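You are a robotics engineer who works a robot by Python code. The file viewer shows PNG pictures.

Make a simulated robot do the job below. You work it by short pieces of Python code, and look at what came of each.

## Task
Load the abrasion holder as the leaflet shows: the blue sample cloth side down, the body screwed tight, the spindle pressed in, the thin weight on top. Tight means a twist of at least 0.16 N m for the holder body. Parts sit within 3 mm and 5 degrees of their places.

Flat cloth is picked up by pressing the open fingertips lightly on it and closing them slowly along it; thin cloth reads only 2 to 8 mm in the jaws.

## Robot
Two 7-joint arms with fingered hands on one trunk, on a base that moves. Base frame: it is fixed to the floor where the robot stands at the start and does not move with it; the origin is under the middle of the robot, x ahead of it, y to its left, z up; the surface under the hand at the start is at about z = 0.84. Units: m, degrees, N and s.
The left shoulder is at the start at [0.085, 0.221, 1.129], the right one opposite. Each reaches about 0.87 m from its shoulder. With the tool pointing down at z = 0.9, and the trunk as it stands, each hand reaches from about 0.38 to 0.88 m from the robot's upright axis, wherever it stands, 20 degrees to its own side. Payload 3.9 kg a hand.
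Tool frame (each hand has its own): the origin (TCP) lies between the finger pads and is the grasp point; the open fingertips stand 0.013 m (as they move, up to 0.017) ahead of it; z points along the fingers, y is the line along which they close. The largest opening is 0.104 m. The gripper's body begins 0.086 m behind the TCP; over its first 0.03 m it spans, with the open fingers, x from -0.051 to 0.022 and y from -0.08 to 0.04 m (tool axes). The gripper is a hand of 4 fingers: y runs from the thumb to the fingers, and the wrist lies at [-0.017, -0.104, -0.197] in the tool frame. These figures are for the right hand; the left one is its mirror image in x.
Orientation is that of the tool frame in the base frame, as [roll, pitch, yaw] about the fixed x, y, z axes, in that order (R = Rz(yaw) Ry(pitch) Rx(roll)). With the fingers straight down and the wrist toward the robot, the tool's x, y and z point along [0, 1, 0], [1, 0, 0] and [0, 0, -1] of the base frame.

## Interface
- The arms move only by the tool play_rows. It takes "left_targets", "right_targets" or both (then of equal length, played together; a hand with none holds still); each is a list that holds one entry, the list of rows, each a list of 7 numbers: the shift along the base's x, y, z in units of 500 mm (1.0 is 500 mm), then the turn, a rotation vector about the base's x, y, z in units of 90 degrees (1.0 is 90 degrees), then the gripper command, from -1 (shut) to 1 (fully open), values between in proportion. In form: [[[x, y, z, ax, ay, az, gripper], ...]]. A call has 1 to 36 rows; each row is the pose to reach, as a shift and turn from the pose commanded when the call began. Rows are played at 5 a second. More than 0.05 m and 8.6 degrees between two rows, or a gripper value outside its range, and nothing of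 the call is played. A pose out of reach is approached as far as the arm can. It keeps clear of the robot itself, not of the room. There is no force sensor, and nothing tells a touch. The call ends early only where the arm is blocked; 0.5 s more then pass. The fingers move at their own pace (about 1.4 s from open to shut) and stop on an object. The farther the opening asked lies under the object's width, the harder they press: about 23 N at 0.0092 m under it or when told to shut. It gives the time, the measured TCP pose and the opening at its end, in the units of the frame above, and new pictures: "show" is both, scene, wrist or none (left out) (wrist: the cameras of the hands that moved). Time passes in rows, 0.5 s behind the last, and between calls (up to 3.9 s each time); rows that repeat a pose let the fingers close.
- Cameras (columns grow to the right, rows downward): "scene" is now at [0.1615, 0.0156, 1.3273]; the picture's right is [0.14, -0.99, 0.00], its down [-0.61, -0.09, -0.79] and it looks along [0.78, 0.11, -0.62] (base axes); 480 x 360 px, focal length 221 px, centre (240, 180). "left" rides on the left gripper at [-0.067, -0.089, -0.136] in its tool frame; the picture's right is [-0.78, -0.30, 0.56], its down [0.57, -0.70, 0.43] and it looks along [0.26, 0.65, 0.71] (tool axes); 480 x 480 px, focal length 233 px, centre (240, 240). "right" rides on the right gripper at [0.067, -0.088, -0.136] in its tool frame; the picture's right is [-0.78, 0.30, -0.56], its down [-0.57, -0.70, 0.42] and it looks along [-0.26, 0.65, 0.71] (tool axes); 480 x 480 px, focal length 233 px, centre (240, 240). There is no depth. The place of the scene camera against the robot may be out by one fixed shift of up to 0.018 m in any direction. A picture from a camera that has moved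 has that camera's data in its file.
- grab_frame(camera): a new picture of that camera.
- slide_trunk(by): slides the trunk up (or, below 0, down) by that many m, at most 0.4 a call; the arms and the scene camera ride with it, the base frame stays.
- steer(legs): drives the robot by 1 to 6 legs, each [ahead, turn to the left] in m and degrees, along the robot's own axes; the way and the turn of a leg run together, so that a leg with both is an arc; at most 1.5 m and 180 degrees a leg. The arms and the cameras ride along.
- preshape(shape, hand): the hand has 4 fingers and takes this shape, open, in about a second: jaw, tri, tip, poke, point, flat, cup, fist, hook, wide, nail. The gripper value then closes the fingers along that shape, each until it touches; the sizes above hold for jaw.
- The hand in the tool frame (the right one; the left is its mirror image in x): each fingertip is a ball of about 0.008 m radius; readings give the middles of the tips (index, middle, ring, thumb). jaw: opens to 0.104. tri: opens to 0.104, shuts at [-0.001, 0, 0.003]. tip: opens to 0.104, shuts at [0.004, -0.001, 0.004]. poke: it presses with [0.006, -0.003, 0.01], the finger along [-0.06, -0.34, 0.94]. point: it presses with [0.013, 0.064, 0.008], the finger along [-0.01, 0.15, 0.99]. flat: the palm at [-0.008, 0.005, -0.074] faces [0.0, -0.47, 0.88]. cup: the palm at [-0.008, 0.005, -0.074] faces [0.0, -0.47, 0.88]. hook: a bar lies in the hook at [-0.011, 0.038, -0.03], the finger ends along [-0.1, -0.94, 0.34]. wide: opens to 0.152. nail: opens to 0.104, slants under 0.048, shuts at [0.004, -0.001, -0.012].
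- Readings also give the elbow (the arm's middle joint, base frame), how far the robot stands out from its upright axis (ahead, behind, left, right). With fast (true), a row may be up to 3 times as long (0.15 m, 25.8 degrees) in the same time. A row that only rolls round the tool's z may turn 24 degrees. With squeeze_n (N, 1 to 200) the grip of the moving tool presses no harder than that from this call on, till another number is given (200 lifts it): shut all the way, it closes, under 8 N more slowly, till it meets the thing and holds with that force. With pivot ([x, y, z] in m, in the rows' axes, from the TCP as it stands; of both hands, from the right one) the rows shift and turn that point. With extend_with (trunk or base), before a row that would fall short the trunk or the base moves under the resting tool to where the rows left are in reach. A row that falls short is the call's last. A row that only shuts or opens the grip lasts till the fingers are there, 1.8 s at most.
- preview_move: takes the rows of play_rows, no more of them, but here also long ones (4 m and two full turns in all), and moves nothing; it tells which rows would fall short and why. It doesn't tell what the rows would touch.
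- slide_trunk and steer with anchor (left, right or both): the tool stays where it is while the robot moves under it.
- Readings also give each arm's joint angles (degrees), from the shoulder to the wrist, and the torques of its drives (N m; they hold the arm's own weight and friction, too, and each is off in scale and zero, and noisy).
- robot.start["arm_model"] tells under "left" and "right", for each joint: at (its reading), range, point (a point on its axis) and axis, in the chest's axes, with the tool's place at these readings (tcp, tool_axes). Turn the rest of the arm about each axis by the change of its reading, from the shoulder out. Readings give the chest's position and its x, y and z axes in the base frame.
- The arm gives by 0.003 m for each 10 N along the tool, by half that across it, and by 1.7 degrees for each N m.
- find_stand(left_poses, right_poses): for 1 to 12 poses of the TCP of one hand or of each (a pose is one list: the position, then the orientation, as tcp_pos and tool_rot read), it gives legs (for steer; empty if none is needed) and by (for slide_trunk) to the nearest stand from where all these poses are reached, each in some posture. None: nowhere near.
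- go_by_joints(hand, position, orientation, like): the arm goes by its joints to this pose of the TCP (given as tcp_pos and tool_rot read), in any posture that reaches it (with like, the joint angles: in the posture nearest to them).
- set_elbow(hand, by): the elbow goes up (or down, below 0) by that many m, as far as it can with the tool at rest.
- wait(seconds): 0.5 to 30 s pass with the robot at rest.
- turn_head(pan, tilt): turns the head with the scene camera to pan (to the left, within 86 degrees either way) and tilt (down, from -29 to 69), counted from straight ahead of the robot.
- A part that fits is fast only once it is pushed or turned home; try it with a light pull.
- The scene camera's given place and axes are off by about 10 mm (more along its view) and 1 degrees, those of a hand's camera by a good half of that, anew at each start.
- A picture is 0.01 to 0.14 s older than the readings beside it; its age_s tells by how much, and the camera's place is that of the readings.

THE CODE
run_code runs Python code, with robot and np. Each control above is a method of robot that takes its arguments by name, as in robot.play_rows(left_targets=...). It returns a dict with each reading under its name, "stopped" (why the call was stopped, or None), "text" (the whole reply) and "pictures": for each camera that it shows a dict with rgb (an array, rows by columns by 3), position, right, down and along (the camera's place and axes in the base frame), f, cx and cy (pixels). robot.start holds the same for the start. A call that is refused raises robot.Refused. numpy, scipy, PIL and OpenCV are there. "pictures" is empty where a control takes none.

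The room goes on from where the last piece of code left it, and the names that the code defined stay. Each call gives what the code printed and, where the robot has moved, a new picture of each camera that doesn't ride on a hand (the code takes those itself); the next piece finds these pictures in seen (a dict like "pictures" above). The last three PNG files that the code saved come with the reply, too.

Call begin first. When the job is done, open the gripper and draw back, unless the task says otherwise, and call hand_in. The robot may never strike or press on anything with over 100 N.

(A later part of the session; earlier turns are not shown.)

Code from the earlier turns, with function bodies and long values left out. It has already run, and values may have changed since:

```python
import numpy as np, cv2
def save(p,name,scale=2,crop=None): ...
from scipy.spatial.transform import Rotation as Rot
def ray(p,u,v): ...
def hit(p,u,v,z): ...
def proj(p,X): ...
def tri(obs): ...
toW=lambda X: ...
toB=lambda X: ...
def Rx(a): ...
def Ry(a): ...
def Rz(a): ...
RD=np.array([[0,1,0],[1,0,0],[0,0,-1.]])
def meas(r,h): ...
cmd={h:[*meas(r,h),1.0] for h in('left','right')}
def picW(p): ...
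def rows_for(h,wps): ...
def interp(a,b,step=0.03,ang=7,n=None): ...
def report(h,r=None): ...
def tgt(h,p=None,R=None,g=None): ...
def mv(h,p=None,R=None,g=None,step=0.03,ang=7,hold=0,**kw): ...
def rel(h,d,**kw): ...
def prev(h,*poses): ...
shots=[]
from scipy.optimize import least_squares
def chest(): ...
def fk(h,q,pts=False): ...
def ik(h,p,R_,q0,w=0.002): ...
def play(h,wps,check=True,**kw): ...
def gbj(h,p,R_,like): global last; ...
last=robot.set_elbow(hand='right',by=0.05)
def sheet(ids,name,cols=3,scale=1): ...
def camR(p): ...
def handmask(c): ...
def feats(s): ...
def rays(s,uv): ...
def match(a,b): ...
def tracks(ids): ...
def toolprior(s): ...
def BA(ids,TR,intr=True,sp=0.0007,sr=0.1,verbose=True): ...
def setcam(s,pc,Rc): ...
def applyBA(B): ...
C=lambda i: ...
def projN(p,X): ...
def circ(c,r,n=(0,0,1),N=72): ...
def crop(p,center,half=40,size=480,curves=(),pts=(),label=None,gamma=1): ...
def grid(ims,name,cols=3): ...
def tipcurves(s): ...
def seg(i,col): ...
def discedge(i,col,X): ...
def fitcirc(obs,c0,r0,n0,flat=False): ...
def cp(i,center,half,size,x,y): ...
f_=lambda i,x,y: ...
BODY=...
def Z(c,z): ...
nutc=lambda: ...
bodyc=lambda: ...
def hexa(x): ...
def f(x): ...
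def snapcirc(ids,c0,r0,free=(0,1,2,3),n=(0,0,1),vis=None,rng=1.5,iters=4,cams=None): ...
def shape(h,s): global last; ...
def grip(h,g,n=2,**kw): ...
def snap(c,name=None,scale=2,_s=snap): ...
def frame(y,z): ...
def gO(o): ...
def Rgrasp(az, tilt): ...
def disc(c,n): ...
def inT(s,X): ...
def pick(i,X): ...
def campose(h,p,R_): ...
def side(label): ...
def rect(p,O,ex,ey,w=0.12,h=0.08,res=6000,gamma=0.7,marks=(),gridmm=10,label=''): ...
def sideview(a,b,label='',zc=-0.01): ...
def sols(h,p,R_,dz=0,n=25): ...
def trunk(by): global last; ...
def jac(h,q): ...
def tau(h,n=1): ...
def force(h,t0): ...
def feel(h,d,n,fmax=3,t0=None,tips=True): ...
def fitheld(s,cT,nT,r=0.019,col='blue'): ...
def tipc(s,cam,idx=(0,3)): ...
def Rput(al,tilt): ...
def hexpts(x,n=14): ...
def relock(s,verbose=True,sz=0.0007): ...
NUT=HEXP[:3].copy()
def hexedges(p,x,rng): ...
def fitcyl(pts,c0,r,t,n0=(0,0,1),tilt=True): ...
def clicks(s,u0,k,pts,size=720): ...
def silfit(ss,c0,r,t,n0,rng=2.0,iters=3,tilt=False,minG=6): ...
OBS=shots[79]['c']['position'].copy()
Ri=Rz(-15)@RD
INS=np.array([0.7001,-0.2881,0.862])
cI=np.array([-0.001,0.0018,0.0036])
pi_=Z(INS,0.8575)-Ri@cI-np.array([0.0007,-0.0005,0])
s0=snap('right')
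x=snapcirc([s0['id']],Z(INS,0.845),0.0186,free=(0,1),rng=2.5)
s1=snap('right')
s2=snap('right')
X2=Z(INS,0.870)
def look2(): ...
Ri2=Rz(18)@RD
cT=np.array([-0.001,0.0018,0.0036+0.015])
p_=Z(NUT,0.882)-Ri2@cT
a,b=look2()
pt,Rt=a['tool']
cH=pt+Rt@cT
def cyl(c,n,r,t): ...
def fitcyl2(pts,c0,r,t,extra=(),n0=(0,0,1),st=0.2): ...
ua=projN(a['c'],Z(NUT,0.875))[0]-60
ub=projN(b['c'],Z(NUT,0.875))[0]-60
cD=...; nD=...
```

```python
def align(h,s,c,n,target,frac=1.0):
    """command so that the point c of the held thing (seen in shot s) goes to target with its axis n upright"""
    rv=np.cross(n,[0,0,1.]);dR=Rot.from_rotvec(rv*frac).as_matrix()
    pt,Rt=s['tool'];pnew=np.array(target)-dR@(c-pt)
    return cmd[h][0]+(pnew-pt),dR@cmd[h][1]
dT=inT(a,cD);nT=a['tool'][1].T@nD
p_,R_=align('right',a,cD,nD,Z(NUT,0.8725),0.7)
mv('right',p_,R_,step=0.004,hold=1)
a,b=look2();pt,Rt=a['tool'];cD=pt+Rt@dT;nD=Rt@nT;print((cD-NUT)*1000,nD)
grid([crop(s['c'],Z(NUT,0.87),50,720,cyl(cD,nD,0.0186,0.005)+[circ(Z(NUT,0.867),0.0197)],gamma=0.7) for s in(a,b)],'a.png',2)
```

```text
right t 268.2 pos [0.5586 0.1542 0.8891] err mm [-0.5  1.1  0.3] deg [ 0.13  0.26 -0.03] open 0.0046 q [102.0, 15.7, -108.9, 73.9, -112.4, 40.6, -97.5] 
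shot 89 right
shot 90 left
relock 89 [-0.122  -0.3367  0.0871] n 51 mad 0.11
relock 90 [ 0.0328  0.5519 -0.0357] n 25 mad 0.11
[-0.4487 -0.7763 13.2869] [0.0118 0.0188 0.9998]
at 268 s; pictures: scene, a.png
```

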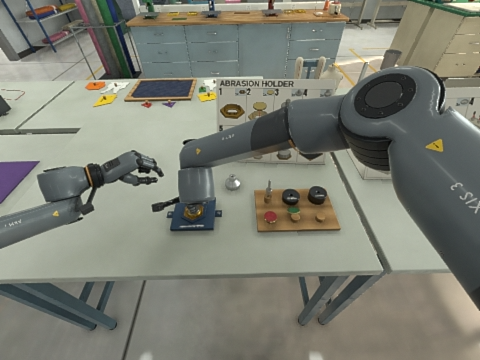

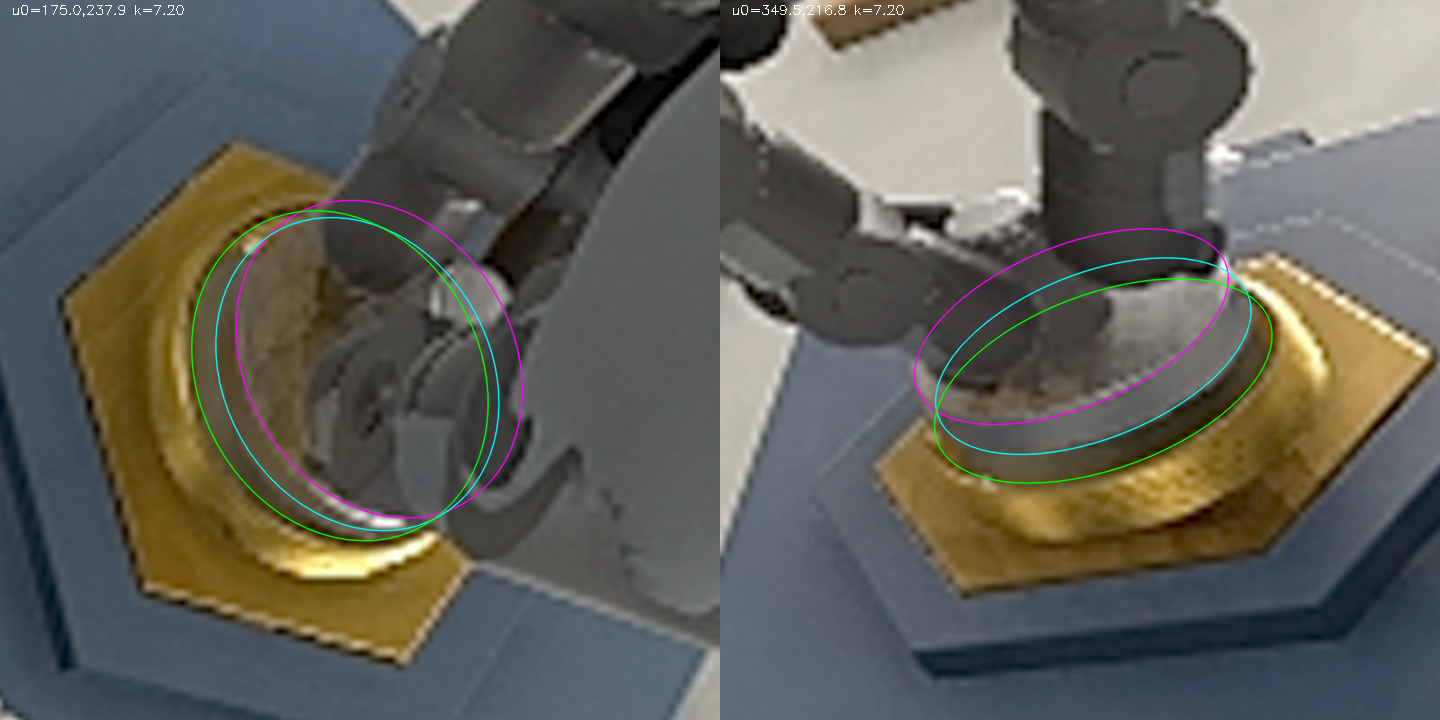

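```python
rel('right',[0.0004,0.0007,-0.002],hold=1)
t0=feel('right',[0,0,-0.0013],5,fmax=2.5)
a,b=look2();pt,Rt=a['tool'];cD=pt+Rt@dT;nD=Rt@nT;print((cD-NUT)*1000,nD)
grid([crop(s['c'],Z(NUT,0.87),50,720,cyl(cD,nD,0.0186,0.005)[:1],gamma=0.7) for s in(a,b)],'a.png',2)
```

```text
right t 268.8 pos [0.5588 0.1542 0.8861] err mm [-0.8  0.3 -0.7] deg [-0.03  0.11  0.06] open 0.0046 q [101.7, 15.3, -109.0, 73.4, -112.5, 40.5, -97.5] 
cmd [0.5595 0.1539 0.8855] err [-0.3  0.6 -0.2] F [-0. -0. -0.] dtau [0. 0. 0. 0. 0. 0. 0.] [  7.    9.4   3.8   1.  -10.7   3.4]
cmd [0.5595 0.1539 0.8842] err [-0.8  0.6 -0.7] F [-0.2  0.3  0.4] dtau [-0.18 -0.06 -0.23 -0.14 -0.04  0.14 -0.01] [  7.    9.4   3.8   1.  -10.7   3.4]
cmd [0.5595 0.1539 0.8829] err [ 0.3 -0.3 -2.2] F [ 0.1  0.6 -0.3] dtau [ 0.15  0.12 -0.18  0.03 -0.06  0.12  0.  ] [  7.    9.4   3.8  -0.2 -10.7   3.3]
cmd [0.5595 0.1539 0.8816] err [ 0.4 -0.4 -1. ] F [ 0.1  0.8 -0.3] dtau [ 0.02  0.11 -0.19 -0.14 -0.04  0.2  -0.03] [  7.    9.4   3.8  -0.2 -10.7   3.3]
cmd [0.5595 0.1539 0.8803] err [ 0.3 -0.1  0.5] F [-0.2  2.1  1.7] dtau [-1.18  0.95 -1.49  0.39 -0.12  0.43 -0.04] [  7.    9.4   3.8  -0.2 -10.7   3.3]
shot 91 right
shot 92 left
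relock 91 [-0.3519 -0.3016  0.3038] n 45 mad 0.19
relock 92 [-0.7569  0.7185 -0.0516] n 21 mad 0.14
[0.8859 0.1876 5.3719] [0.0088 0.019  0.9998]
at 271 s; pictures: scene, a.png
```

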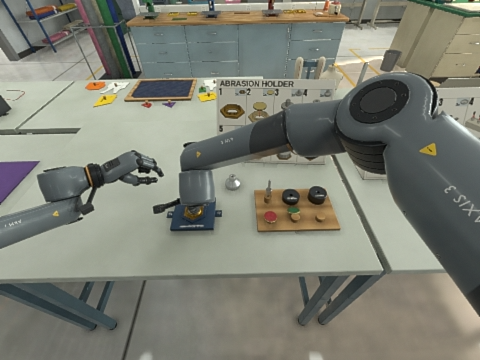

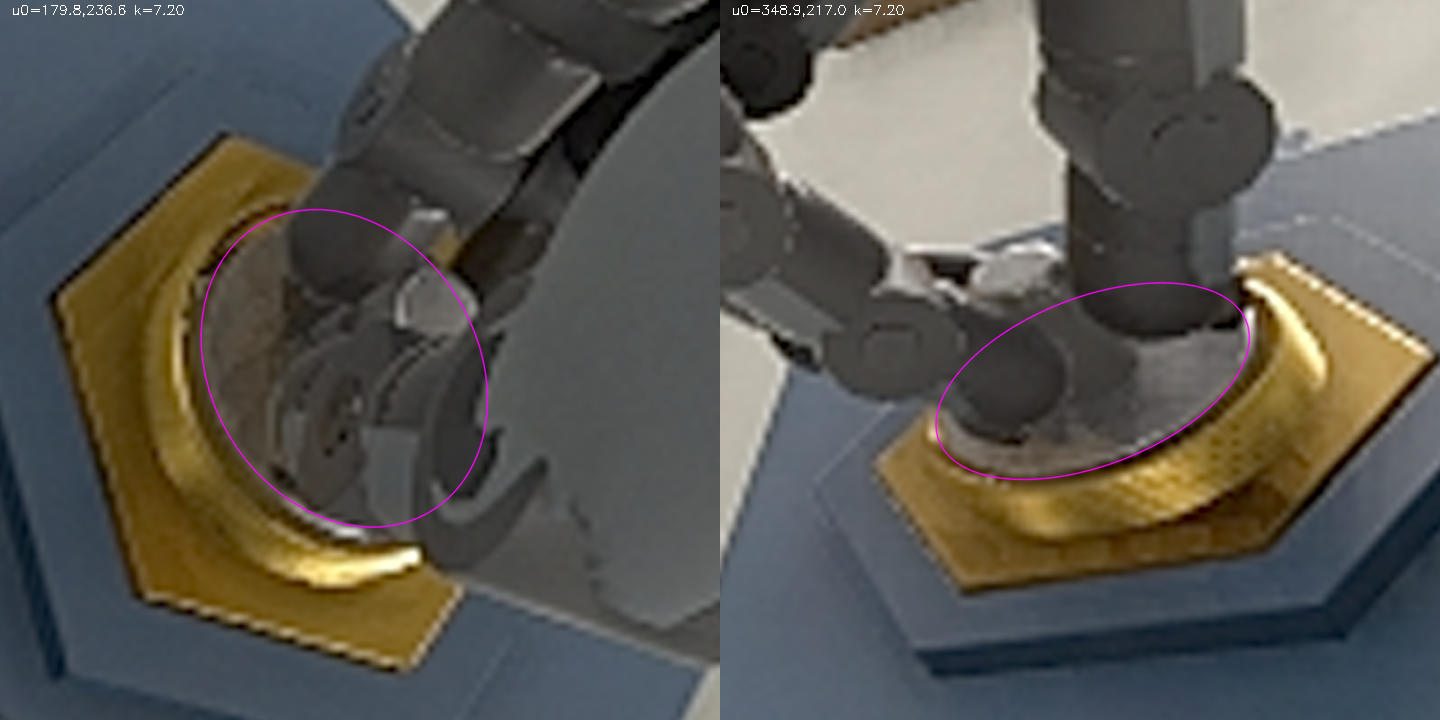

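```python
grip('right',gO(0.018),n=3)
rel('right',[0,0,0.04],step=0.01,hold=1)
a,b=look2()
x=snapcirc([a['id'],b['id']],Z(NUT,0.882),0.0055,free=(0,1,2),rng=2)
grid([crop(s['c'],Z(NUT,0.87),50,720,[circ(Z(NUT,0.865),0.0186),circ(Z(NUT,0.882),0.006)],gamma=0.7) for s in(a,b)],'a.png',2)
bv=(5,8,11,12,18,19,20,21,67,70)
b1=snapcirc(bv,Z(BODY,0.840),0.0265,vis='near',free=(0,1,3))
b2=snapcirc(bv,Z(BODY,0.855),0.0265,free=(2,3))
b3=snapcirc(bv,Z(BODY,0.8858),0.012,vis='far',free=(2,3))
b4=snapcirc(bv,Z(BODY,0.872),0.012,vis='near',free=(2,))
b5=snapcirc(bv,Z(BODY,0.8858),0.004,free=(3,),rng=1)
grid([crop(C(i),Z(BODY,0.862),32,432,[circ(x[:3],x[3]) for x in(b1,b2,b3,b4,b5)],label=i) for i in(5,11,12,19,20,21,67,70)],'b.png',4)
```

```text
g -0.654 open 0.0183 [[0.0075, 0.0165, 0.0049], [-0.011, 0.0171, 0.0044], [-0.0295, -0.0068, -0.0543], [-0.0004, -0.019, 0.0034]]
right t 274.7 pos [0.5609 0.154  0.9206] err mm [1.4 0.2 0.3] deg [0.09 0.04 0.06] open 0.0181 q [104.5, 18.2, -107.1, 75.8, -109.1, 42.1, -100.4] 
shot 93 right
shot 94 left
relock 93 [-0.2691  0.1754  0.0177] n 69 mad 0.11
relock 94 [ 0.0856  0.5469 -0.0395] n 30 mad 0.16
circle [0.5616 0.1515 0.8837 0.0055] n 108 mad 0.43
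circle [0.6865 0.036  0.84   0.0262] n 269 mad 0.25
circle [0.686  0.0356 0.8568 0.0263] n 483 mad 0.26
circle [0.686  0.0356 0.8853 0.0121] n 263 mad 0.26
circle [0.686  0.0356 0.8702 0.012 ] n 257 mad 0.26
circle [0.686  0.0356 0.8858 0.0042] n 577 mad 0.25
at 275 s; pictures: scene, a.png, b.png
```

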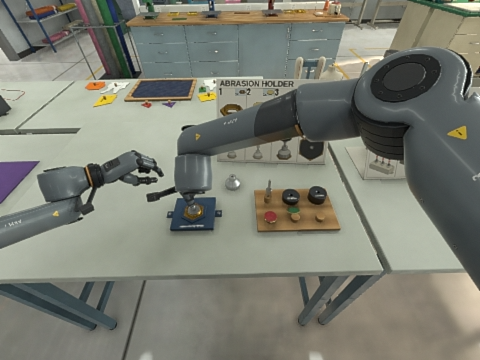

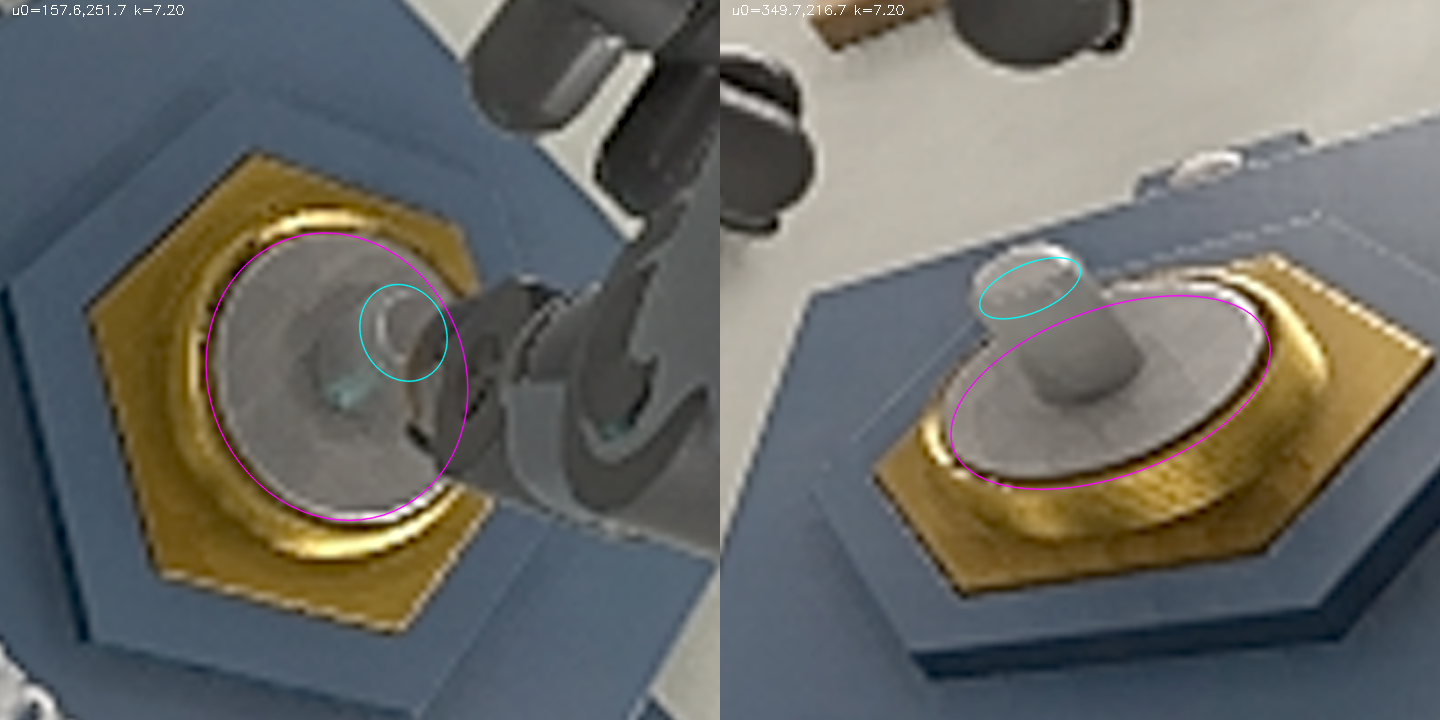

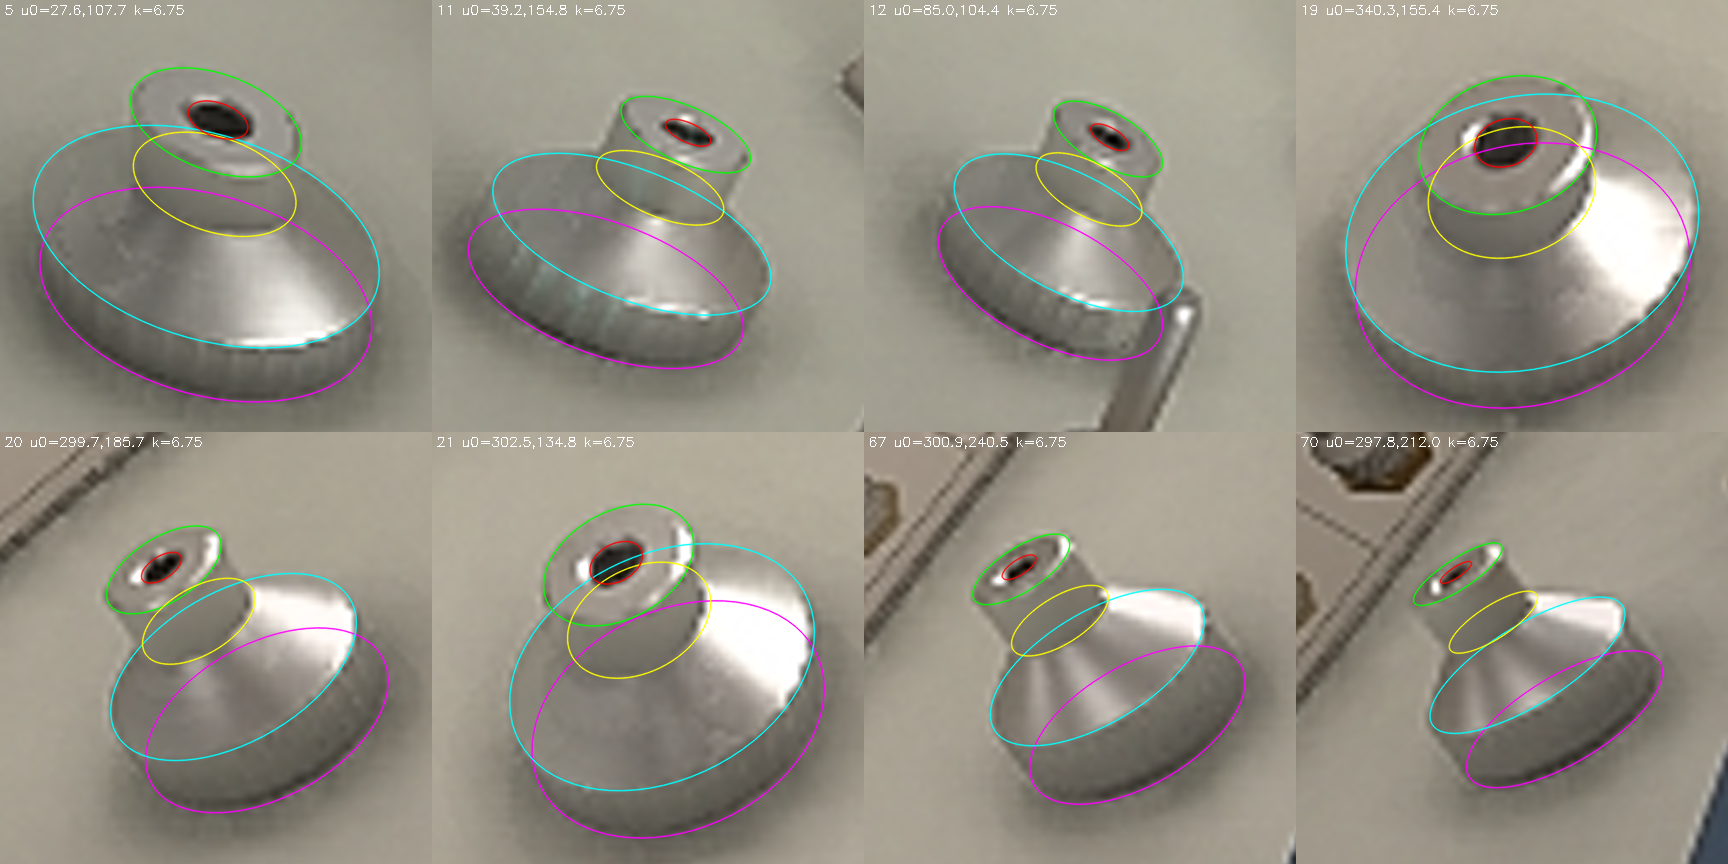

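```python
s81=shots[81];s81['c']['position']=OBS.copy();s81['p0']=OBS.copy();relock(s81,sz=0.0003)
x1=snapcirc([80,81],Z(NUT,0.861),0.019,free=(2,),vis='far',rng=2)
x2=snapcirc([93,94],Z(NUT,0.867),0.0184,free=(0,1,2),rng=1.2)
x3=snapcirc([70,67,74,75,8,20],Z(NUT,0.858),0.0197,free=(2,),vis='far',rng=1.2)
grid([crop(C(i),Z(NUT,0.865),45,540,[circ(x1[:3],0.019)],gamma=0.7) for i in(80,81)]+[crop(C(i),Z(NUT,0.865),45,540,[circ(x1[:3]-[0,0,0.004],0.0197),circ(Z(NUT,0.8562),0.014)],gamma=0.6) for i in(70,)]+[crop(C(i),Z(NUT,0.865),45,540,[circ(x2[:3],0.0184)],gamma=0.7) for i in(93,94)]+[crop(C(70),Z(NUT,0.865),45,540,gamma=0.6)],'a.png',3)
```

```text
relock 81 [ 1.3055 -2.1422 -2.3336] n 51 mad 0.62
circle [0.5608 0.1536 0.8604 0.019 ] n 47 mad 0.46
circle [0.5605 0.1531 0.8671 0.0184] n 97 mad 0.33
circle [0.5608 0.1536 0.8588 0.0197] n 86 mad 0.3
at 275 s; pictures: a.png
```

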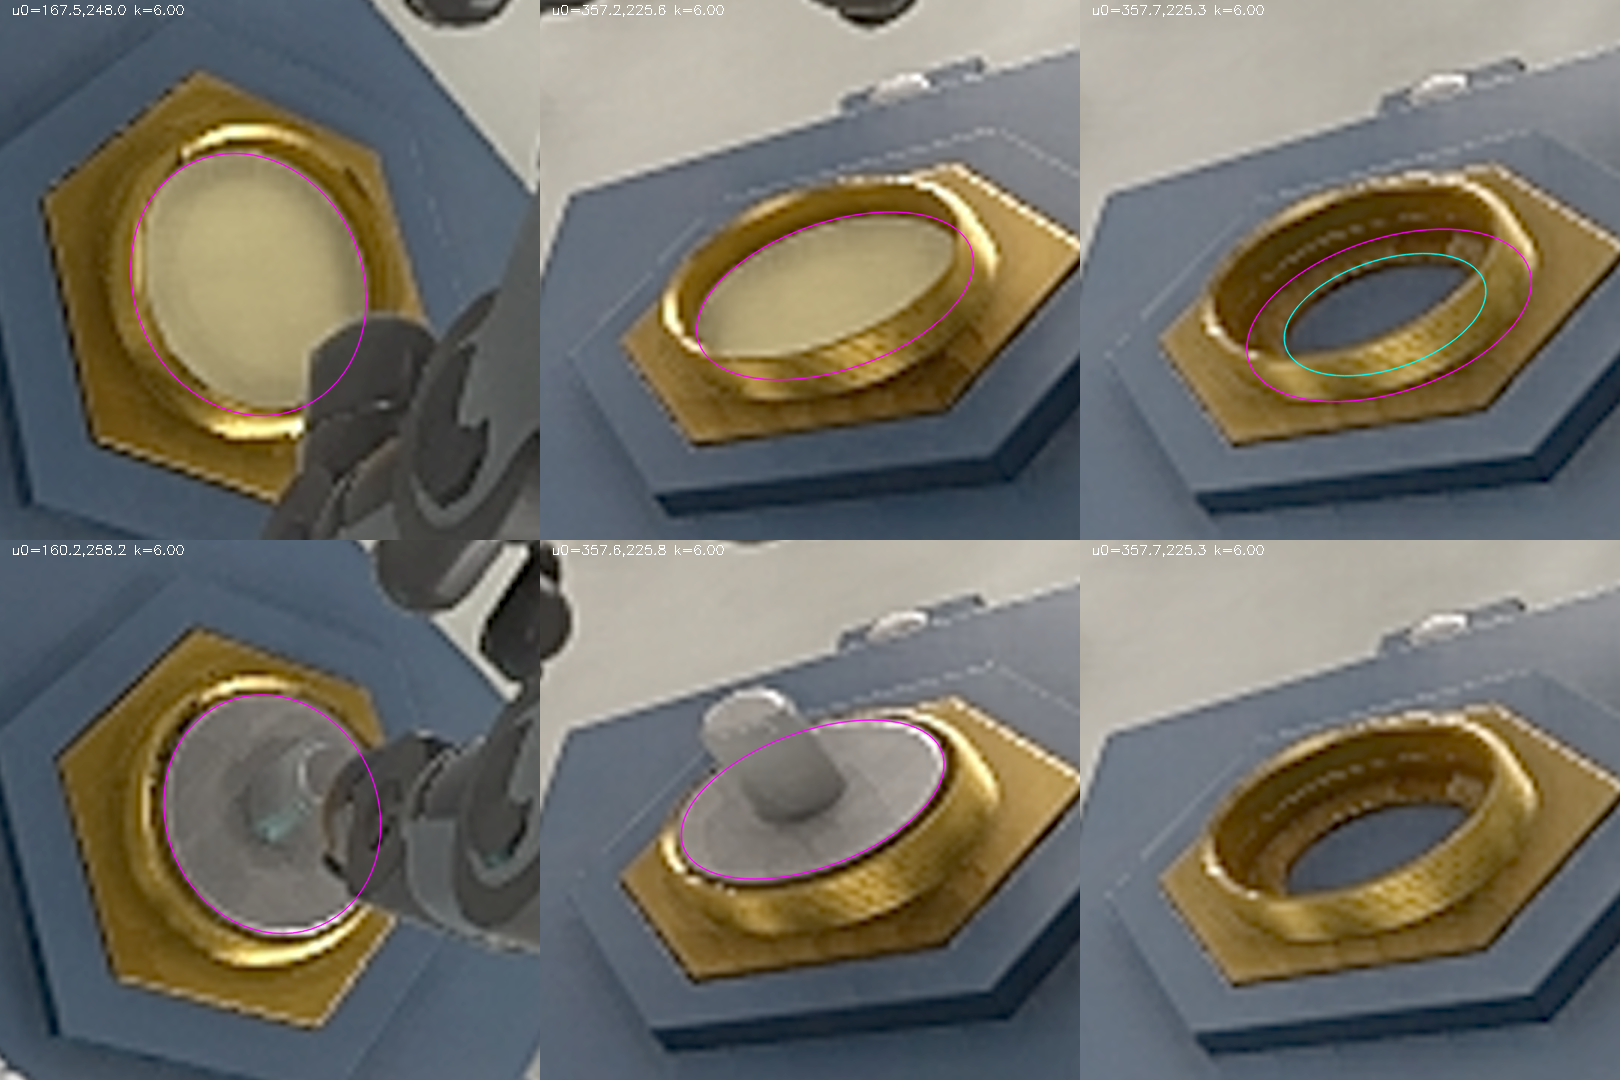

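```python
BODY=np.array([0.6862,0.0357,0.8856])
cB=np.array([-0.0002,-0.0002,0.0036])
pz=lambda yaw,z,c=NUT: Z(c,z)-Rz(yaw)@RD@cB
q=np.array(last['right_joint angles'])
for yaw in(20,50,80,100,50,20,-10,-30):
    q,e=ik('right',pz(yaw,0.878),Rz(yaw)@RD,q);print(yaw,np.round(q),round(e,3),fk('right',q,True)[2][3],fk('right',q,True)[2][5])
prev('right',*[(pz(y,0.92),Rz(y)@RD) for y in(20,50,80,90)],*[(pz(y,0.878),Rz(y)@RD) for y in(90,60,30,0,-10)])
mv('right',[0.57,0.14,0.96])
Rb=Rz(20)@RD
mv('right',pz(20,0.95,BODY),Rb,g=gO(0.070),hold=1);sa=snap('right')
mv('right',pz(20,0.895,BODY),Rb,step=0.02,hold=1);sb=snap('right')
print(last['right_fingertips'])
for s in(sa,sb):
    print((s['tool'][0]-s['cmd'][0])*1000);snapcirc([s['id']],Z(BODY,0.840),0.0262,vis='near',free=(0,1),rng=2.5);snapcirc([s['id']],Z(BODY,0.8853),0.0121,free=(0,1),rng=2.5)
def bodym(c,n=(0,0,1)):
    c=np.array(c);n=np.array(n);return [circ(c,0.0262,n),circ(c+0.0168*n,0.0263,n),circ(c+0.0453*n,0.0121,n),circ(c+0.0302*n,0.012,n),circ(c+0.0456*n,0.0042,n)]
grid([crop(s['c'],Z(BODY,0.86),80,560,bodym(Z(BODY,0.84))) for s in(sa,sb)],'a.png',2)
```

```text
20 [ 101.   14. -109.   70. -108.   41. -105.] 0.0 [ 0.3745 -0.1631  1.2734] [0.4685 0.1024 1.0782]
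50 [  88.   22.  -99.   68.  -92.   30. -161.] 0.003 [ 0.3809 -0.2194  1.2254] [0.5065 0.0631 1.0782]
80 [  97.   23. -112.   76.  -90.   14. -171.] 6.112 [ 0.3799 -0.2098  1.2688] [0.4766 0.0493 1.067 ]
100 [ 110.   -6. -146.   44. -146.  -49.  -92.] 0.004 [ 0.3414 -0.0733  1.274 ] [0.5951 0.0538 1.0782]
50 [ 126.   -8. -146.   70. -135.  -10.  -54.] 0.002 [ 0.3054 -0.0422  1.3366] [0.5064 0.0631 1.0781]
20 [ 115.    6. -128.   69.  -88.   27. -102.] 0.004 [ 0.3497 -0.1087  1.3202] [0.4685 0.1024 1.0782]
-10 [ 116.   -3. -129.   61.  -80.   47.  -81.] 0.001 [ 0.3337 -0.0695  1.3061] [0.4553 0.1554 1.0782]
-30 [ 112.   -9. -129.   49.  -73.   61.  -72.] 0.001 [ 0.3272 -0.0515  1.2786] [0.4623 0.1914 1.0782]
right hand would fall short: row 3, 4, 5, 6 (row 3: joint 7 at its end (1 is at the shoulder); short by 0.0 m and 25.0 degrees; another posture of the arm reaches the last pose; with extend_with the robot looks for a place from which the rows are in reach)
right fingertips at the last pose, as now bent (base frame): [[0.77, 0.249, 0.878], [0.759, 0.233, 0.878], [0.729, 0.23, 0.936], [0.736, 0.261, 0.879]]
right t 275.6 pos [0.5689 0.1409 0.9596] err mm [-1.1  0.9 -0.4] deg [-0.16  0.17 -0.03] open 0.0181 q [108.1, 23.3, -106.7, 78.7, -104.0, 42.3, -105.1] 
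right t 277.5 pos [0.6855 0.036  0.9541] err mm [-0.8  0.   0.5] deg [ 0.09  0.03 -0.1 ] open 0.0705 q [95.4, 31.2, -103.0, 60.2, -88.2, 37.6, -144.9] 
shot 95 right
right t 278.6 pos [0.6866 0.036  0.8986] err mm [ 0.3  0.1 -0. ] deg [ 0.09  0.03 -0.1 ] open 0.0705 q [90.4, 26.9, -104.5, 55.2, -90.5, 33.6, -144.2] 
shot 96 right
[[0.0107, 0.0411, 0.0047], [-0.011, 0.0425, 0.0042], [-0.0295, -0.0068, -0.0543], [0.0001, -0.0441, 0.0036]]
[-0.6114  0.0486  0.6524]
circle [0.6863 0.0359 0.84   0.0262] n 27 mad 0.29
circle [0.686  0.0363 0.8853 0.0121] n 59 mad 0.33
[ 0.8218 -0.3147  0.0423]
circle [0.6863 0.0353 0.84   0.0262] n 27 mad 0.42
circle [0.6855 0.0356 0.8853 0.0121] n 48 mad 0.46
at 279 s; pictures: scene, a.png
```

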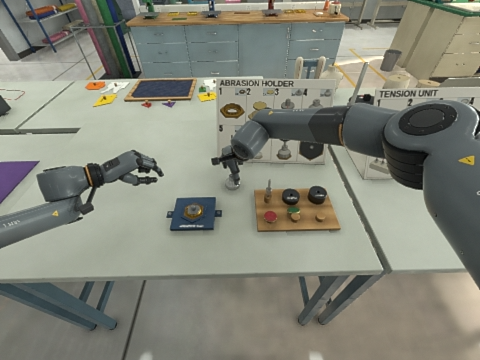

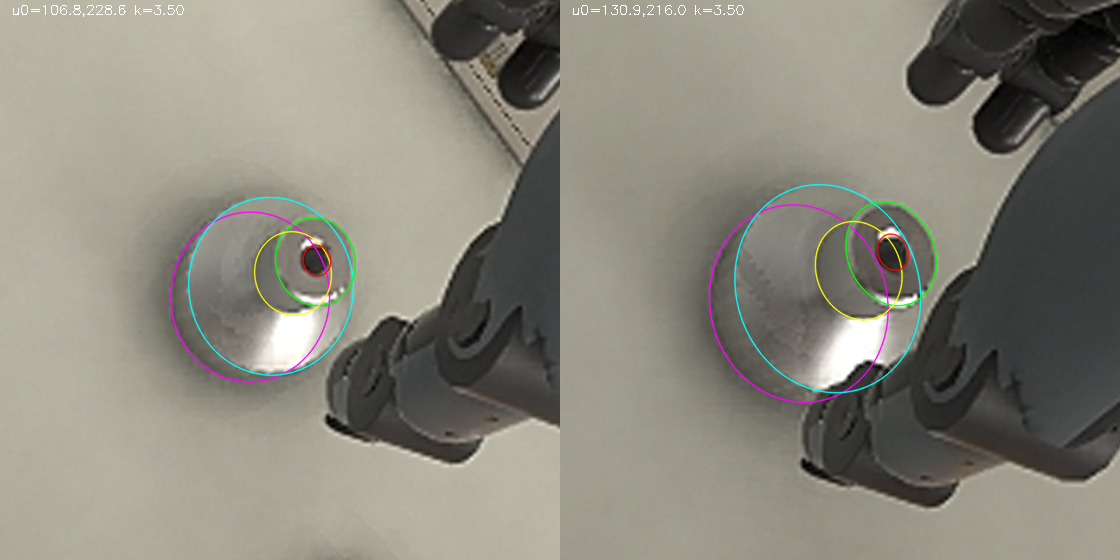

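```python
mv('right',pz(20,0.852,BODY)-[0.0006,0,0.0002],Rb,step=0.01,hold=1);s0=snap('right')
print((s0['tool'][0]-s0['cmd'][0])*1000)
grip('right',gO(0.060))
grip('right',-1,n=2,squeeze_n=10);s1=snap('right')
t0=tau('right')
rel('right',[0,0,0.025],step=0.008,hold=1);s2=snap('right');print(last['right_fingertips'],force('right',t0))
X2=Z(BODY,0.865)
grid([crop(s0['c'],Z(BODY,0.86),70,480,bodym(Z(BODY,0.84)),gamma=0.8),crop(s1['c'],Z(BODY,0.86),70,480,bodym(Z(BODY,0.84)),gamma=0.8),crop(s2['c'],X2+[0,0,0.02],70,480,bodym(X2),gamma=0.8)],'a.png',3)
```

```text
right t 280.0 pos [0.6877 0.0349 0.8553] err mm [ 2.  -1.1 -0.1] deg [ 0.09  0.03 -0.1 ] open 0.0705 q [86.0, 23.4, -105.3, 50.4, -91.8, 30.5, -144.7] 
shot 97 right
[ 1.5016 -0.8256 -0.9016]
g 0.154 open 0.061 [[0.0096, 0.0377, 0.0049], [-0.0102, 0.0384, 0.0046], [-0.0295, -0.0068, -0.0543], [-0.0007, -0.0382, 0.0034]]
g -1 open 0.045 [[0.0085, 0.0288, 0.0046], [-0.0112, 0.0277, 0.0034], [-0.0298, -0.0075, -0.0607], [0.0004, -0.0329, 0.0037]]
shot 98 right
right t 284.0 pos [0.6867 0.0362 0.8818] err mm [1.  0.2 1.4] deg [ 0.09  0.03 -0.1 ] open 0.044 q [88.7, 25.7, -104.7, 53.7, -91.5, 32.4, -144.0] 
shot 99 right
[[0.0085, 0.0288, 0.0046], [-0.0112, 0.0277, 0.0034], [-0.0304, -0.0047, -0.0645], [0.0004, -0.0329, 0.0037]] [ 0.2142  0.3751 -0.6678]
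at 284 s; pictures: scene, a.png
```

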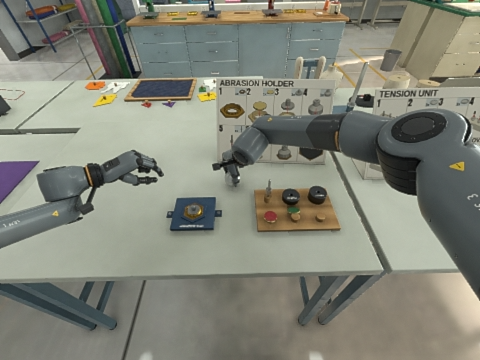

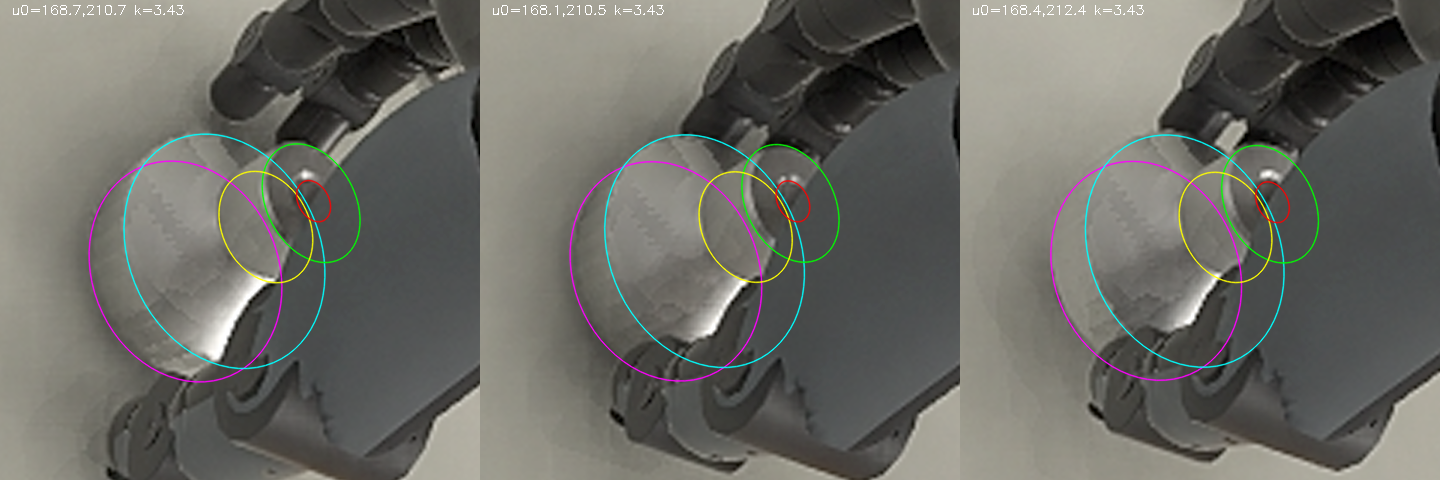

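```python
mv('right',pz(20,0.912,BODY),Rb,step=0.015)
mv('right',pz(45,0.912),Rz(45)@RD,step=0.02,ang=5,hold=1)
a,b=look2()
bT=np.array([-0.001,-0.001,0.0036+0.012]);pt,Rt=a['tool'];cb=pt+Rt@bT;print((cb-NUT)*1000)
grid([crop(s['c'],Z(NUT,0.90),80,720,bodym(cb),gamma=0.7) for s in(a,b)],'a.png',2)
```

```text
right t 285.0 pos [0.6881 0.034  0.9174] err mm [ 1.7 -1.9  1.8] deg [ 0.09  0.03 -0.1 ] open 0.044 q [91.7, 28.4, -103.4, 56.9, -90.4, 35.1, -144.4] 
right t 287.2 pos [0.5601 0.1553 0.915 ] err mm [-0.7  1.5 -0.6] deg [ 0.07 -0.07  0.1 ] open 0.0441 q [94.2, 23.4, -101.4, 71.3, -93.9, 31.4, -149.6] 
shot 100 right
shot 101 left
relock 100 [ 0.0038 -1.182   0.0513] n 41 mad 0.12
relock 101 [-0.0132  0.5144 -0.0364] n 26 mad 0.15
[ 0.1931 -0.2769 40.6892]
at 287 s; pictures: scene, a.png
```

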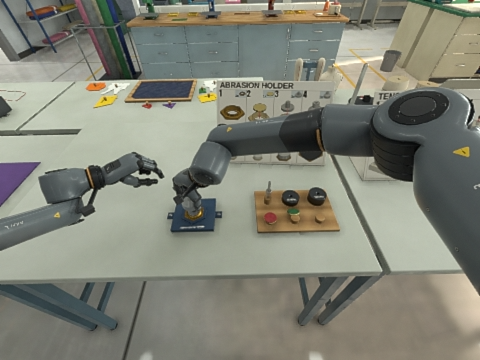

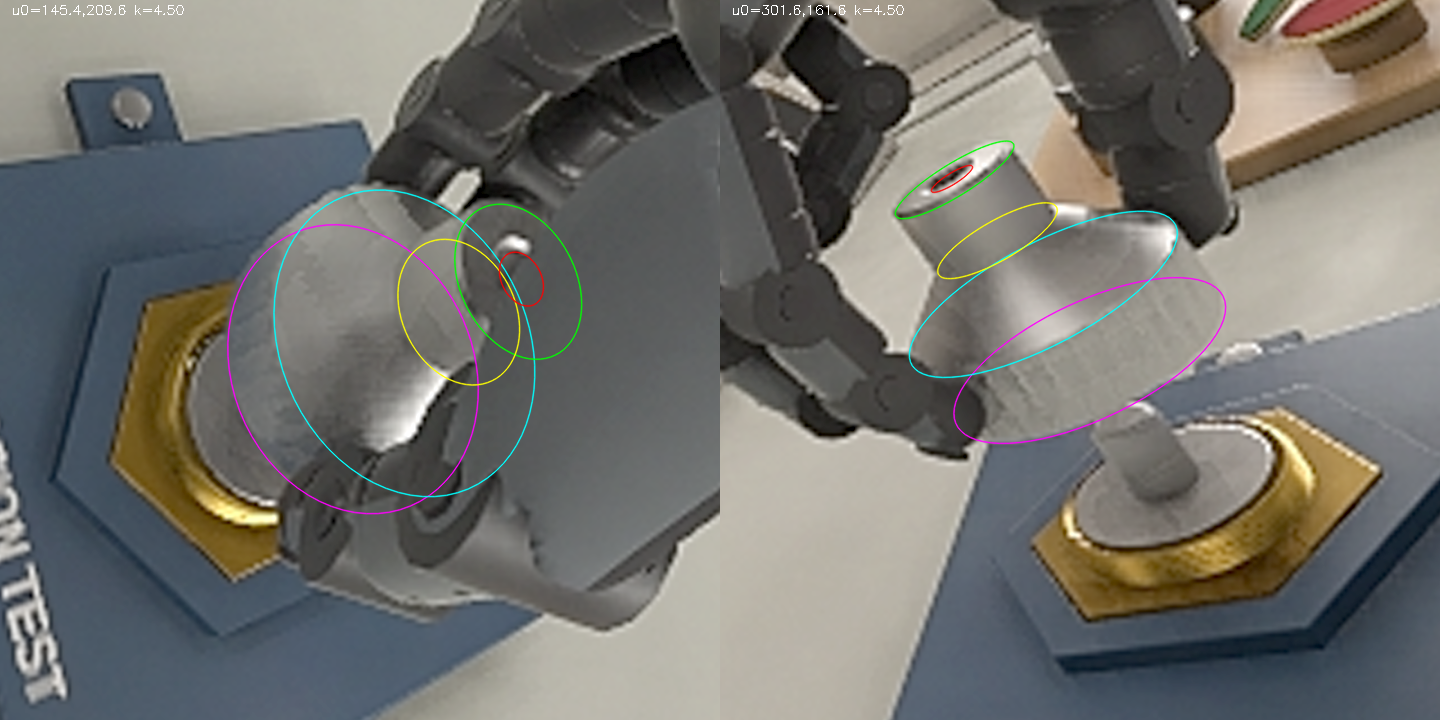

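```python
def fitmodel(ss,c0,n0,circles,rng=1.5,iters=4,st=0.05,minG=5,verbose=True):
    x=np.r_[c0,0,0];n0=np.array(n0,float)
    nn=lambda x:Rot.from_rotvec([x[3],x[4],0]).apply(n0)
    def cpts(x,h,r):
        Rr=Rot.from_rotvec([x[3],x[4],0]).as_matrix();return x[:3]+circ(n0*h,r,n0,60)[:-1]@Rr.T
    ims=[cv2.GaussianBlur(s['rgb'].astype(np.float32),(0,0),0.6) for s in ss]
    for it in range(iters):
        O=[]
        for s,im in zip(ss,ims):
            p=s['c']
            for h,r,vis,cams in circles:
                if s['cam'][0] not in cams: continue
                X=cpts(x,h,r);P=projN(p,X);T=np.roll(P,-1,0)-np.roll(P,1,0);Nn=np.c_[T[:,1],-T[:,0]];Nn/=np.linalg.norm(Nn,axis=1,keepdims=True)
                ts=np.arange(-rng-.25,rng+.3,0.125);Q=(P[:,None]+ts[None,:,None]*Nn[:,None]-0.5).astype(np.float32)
                S=cv2.remap(im,Q[...,0],Q[...,1],cv2.INTER_CUBIC);G=np.linalg.norm(S[:,4:]-S[:,:-4],axis=2);k=G.argmax(1);ok=(G.max(1)>minG)&(k>0)&(k<G.shape[1]-1)
                cc=X.mean(0);dd=(X-cc)@(p['position']-cc)
                if vis=='near': ok&=dd>0
                if vis=='far': ok&=dd<0
                O.append((p,h,r,ok,Nn,P+ts[2:-2][k][:,None]*Nn))
        f=lambda y:np.concatenate([((projN(p,cpts(y,h,r))-E)*Nn).sum(1)[ok] for p,h,r,ok,Nn,E in O]+[y[3:]/st])
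        r_=least_squares(f,x,x_scale=[.001]*3+[.03]*2,loss='cauchy',f_scale=0.35);x=r_.x
    if verbose: print('model rel nut mm',np.round((x[:3]-NUT)*1000,2),'n',nn(x),'pts',len(r_.fun),'mad',round(np.median(np.abs(r_.fun)),2))
    return x[:3],nn(x)
BC=[(0,0.0262,'near','lr'),(0.0168,0.0263,'far','lr'),(0.0168,0.0263,'near','l'),(0.0453,0.0121,'all','l'),(0.0456,0.0042,'all','l'),(0.0302,0.012,'near','l')]
cb,nb=fitmodel([a,b],cb,[0,0,1],BC)
bT=inT(a,cb);nT=a['tool'][1].T@nb
p_,R_=align('right',a,cb,nb,Z(NUT,0.873),0.8)
mv('right',p_,R_,step=0.005,hold=1)
a,b=look2();pt,Rt=a['tool'];cb,nb=fitmodel([a,b],pt+Rt@bT,Rt@nT,BC);print((pt+Rt@bT-NUT)*1000)
grid([crop(s['c'],Z(NUT,0.885),70,720,bodym(cb,nb),gamma=0.7) for s in(a,b)],'a.png',2)
```

```text
model rel nut mm [-0.03  1.3  41.44] n [ 0.0017 -0.0191  0.9998] pts 231 mad 0.35
right t 288.7 pos [0.5609 0.1534 0.8882] err mm [0.1 0.6 0.5] deg [-0.12  0.08 -0.  ] open 0.0437 q [92.2, 21.0, -102.7, 68.7, -95.4, 30.4, -149.3] 
shot 102 right
shot 103 left
relock 102 [ 0.1056 -0.2495 -0.0245] n 28 mad 0.08
relock 103 [0.1286 0.1598 0.0001] n 14 mad 0.11
model rel nut mm [-0.45 -0.74 14.77] n [0.0035 0.0046 1.    ] pts 244 mad 0.34
[ 0.0581 -0.268  14.4637]
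at 289 s; pictures: scene, a.png
```

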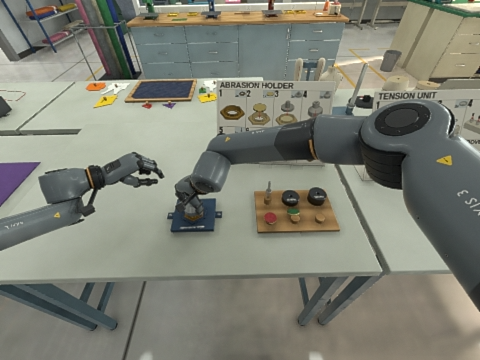

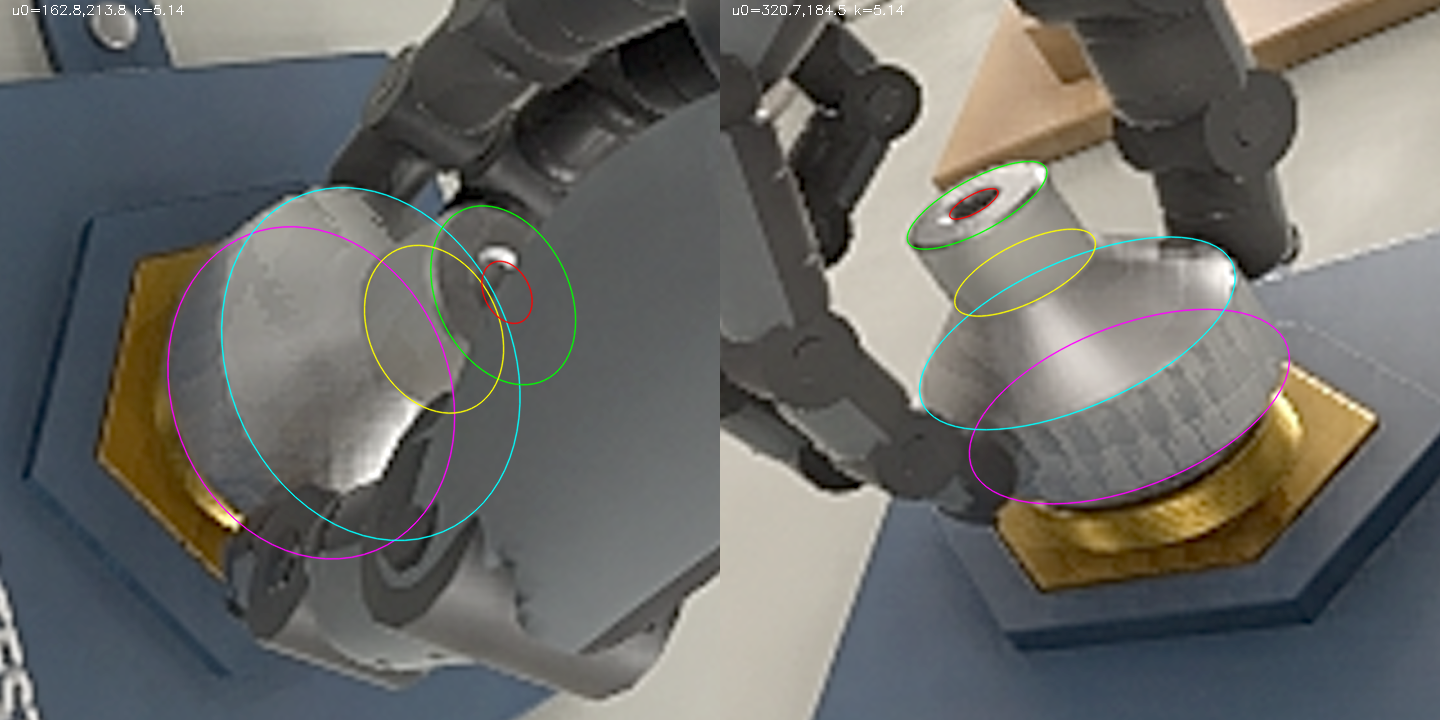

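```python
rel('right',[0.0002,0.0005,-0.004],step=0.004,hold=1)
t0=feel('right',[0,0,-0.001],12,fmax=3)
a,b=look2();pt,Rt=a['tool'];cb,nb=fitmodel([a,b],pt+Rt@bT,Rt@nT,BC);print((pt+Rt@bT-NUT)*1000)
grid([crop(s['c'],Z(NUT,0.885),70,720,bodym(cb,nb),gamma=0.7) for s in(a,b)],'a.png',2)
```

```text
right t 289.6 pos [0.5618 0.1532 0.8836] err mm [ 0.8 -0.1 -0.1] deg [-0.26  0.08  0.09] open 0.0437 q [91.7, 20.5, -102.9, 68.0, -95.6, 30.1, -149.5] 
cmd [0.561  0.1533 0.8827] err [0.2 0.8 1.1] F [-0. -0. -0.] dtau [0. 0. 0. 0. 0. 0. 0.] [  8.5  28.8   4.6  -0.1 -33.2   2.3]
cmd [0.561  0.1533 0.8817] err [1.4 0.2 0.2] F [ 0.6  0.4 -0.3] dtau [-0.26 -0.02  0.18  0.02  0.07  0.11 -0.02] [  8.5  28.8   4.6  -0.1 -33.2   2.3]
cmd [0.561  0.1533 0.8807] err [-1.   0.3  0.2] F [ 1.1  0.9 -1.2] dtau [ 0.68 -0.16 -0.25  0.63 -0.03  0.11  0.02] [  8.5  28.8   4.6  -0.1 -33.2   2.3]
cmd [0.561  0.1533 0.8797] err [-0.1  0.6  0.3] F [0.7 0.7 0.1] dtau [-0.12  0.18 -0.64  0.87 -0.07  0.07  0.02] [  8.5  28.8   4.6  -0.1 -33.2   2.3]
cmd [0.561  0.1533 0.8787] err [-0.1  0.6  1.3] F [0.2 0.1 1.4] dtau [-1.05 -0.23 -0.21 -0.04  0.    0.2  -0.04] [  8.5  28.8   4.6  -0.1 -33.2   2.3]
cmd [0.561  0.1533 0.8777] err [-0.   0.6  2.1] F [0.7 1.8 3.3] dtau [-2.47  0.55 -1.65  0.76 -0.25  0.61 -0.06] [  8.5  28.8   4.6  -0.1 -33.2   2.3]
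shot 104 right
shot 105 left
relock 104 [ 0.4346 -0.2124 -0.4158] n 26 mad 0.2
relock 105 [ 0.1367 -0.5252  0.0152] n 13 mad 0.08
model rel nut mm [ 0.4  -0.53  5.3 ] n [-0.0085 -0.0036  1.    ] pts 235 mad 0.35
[ 0.4244 -0.2454  5.7404]
at 293 s; pictures: scene, a.png
```

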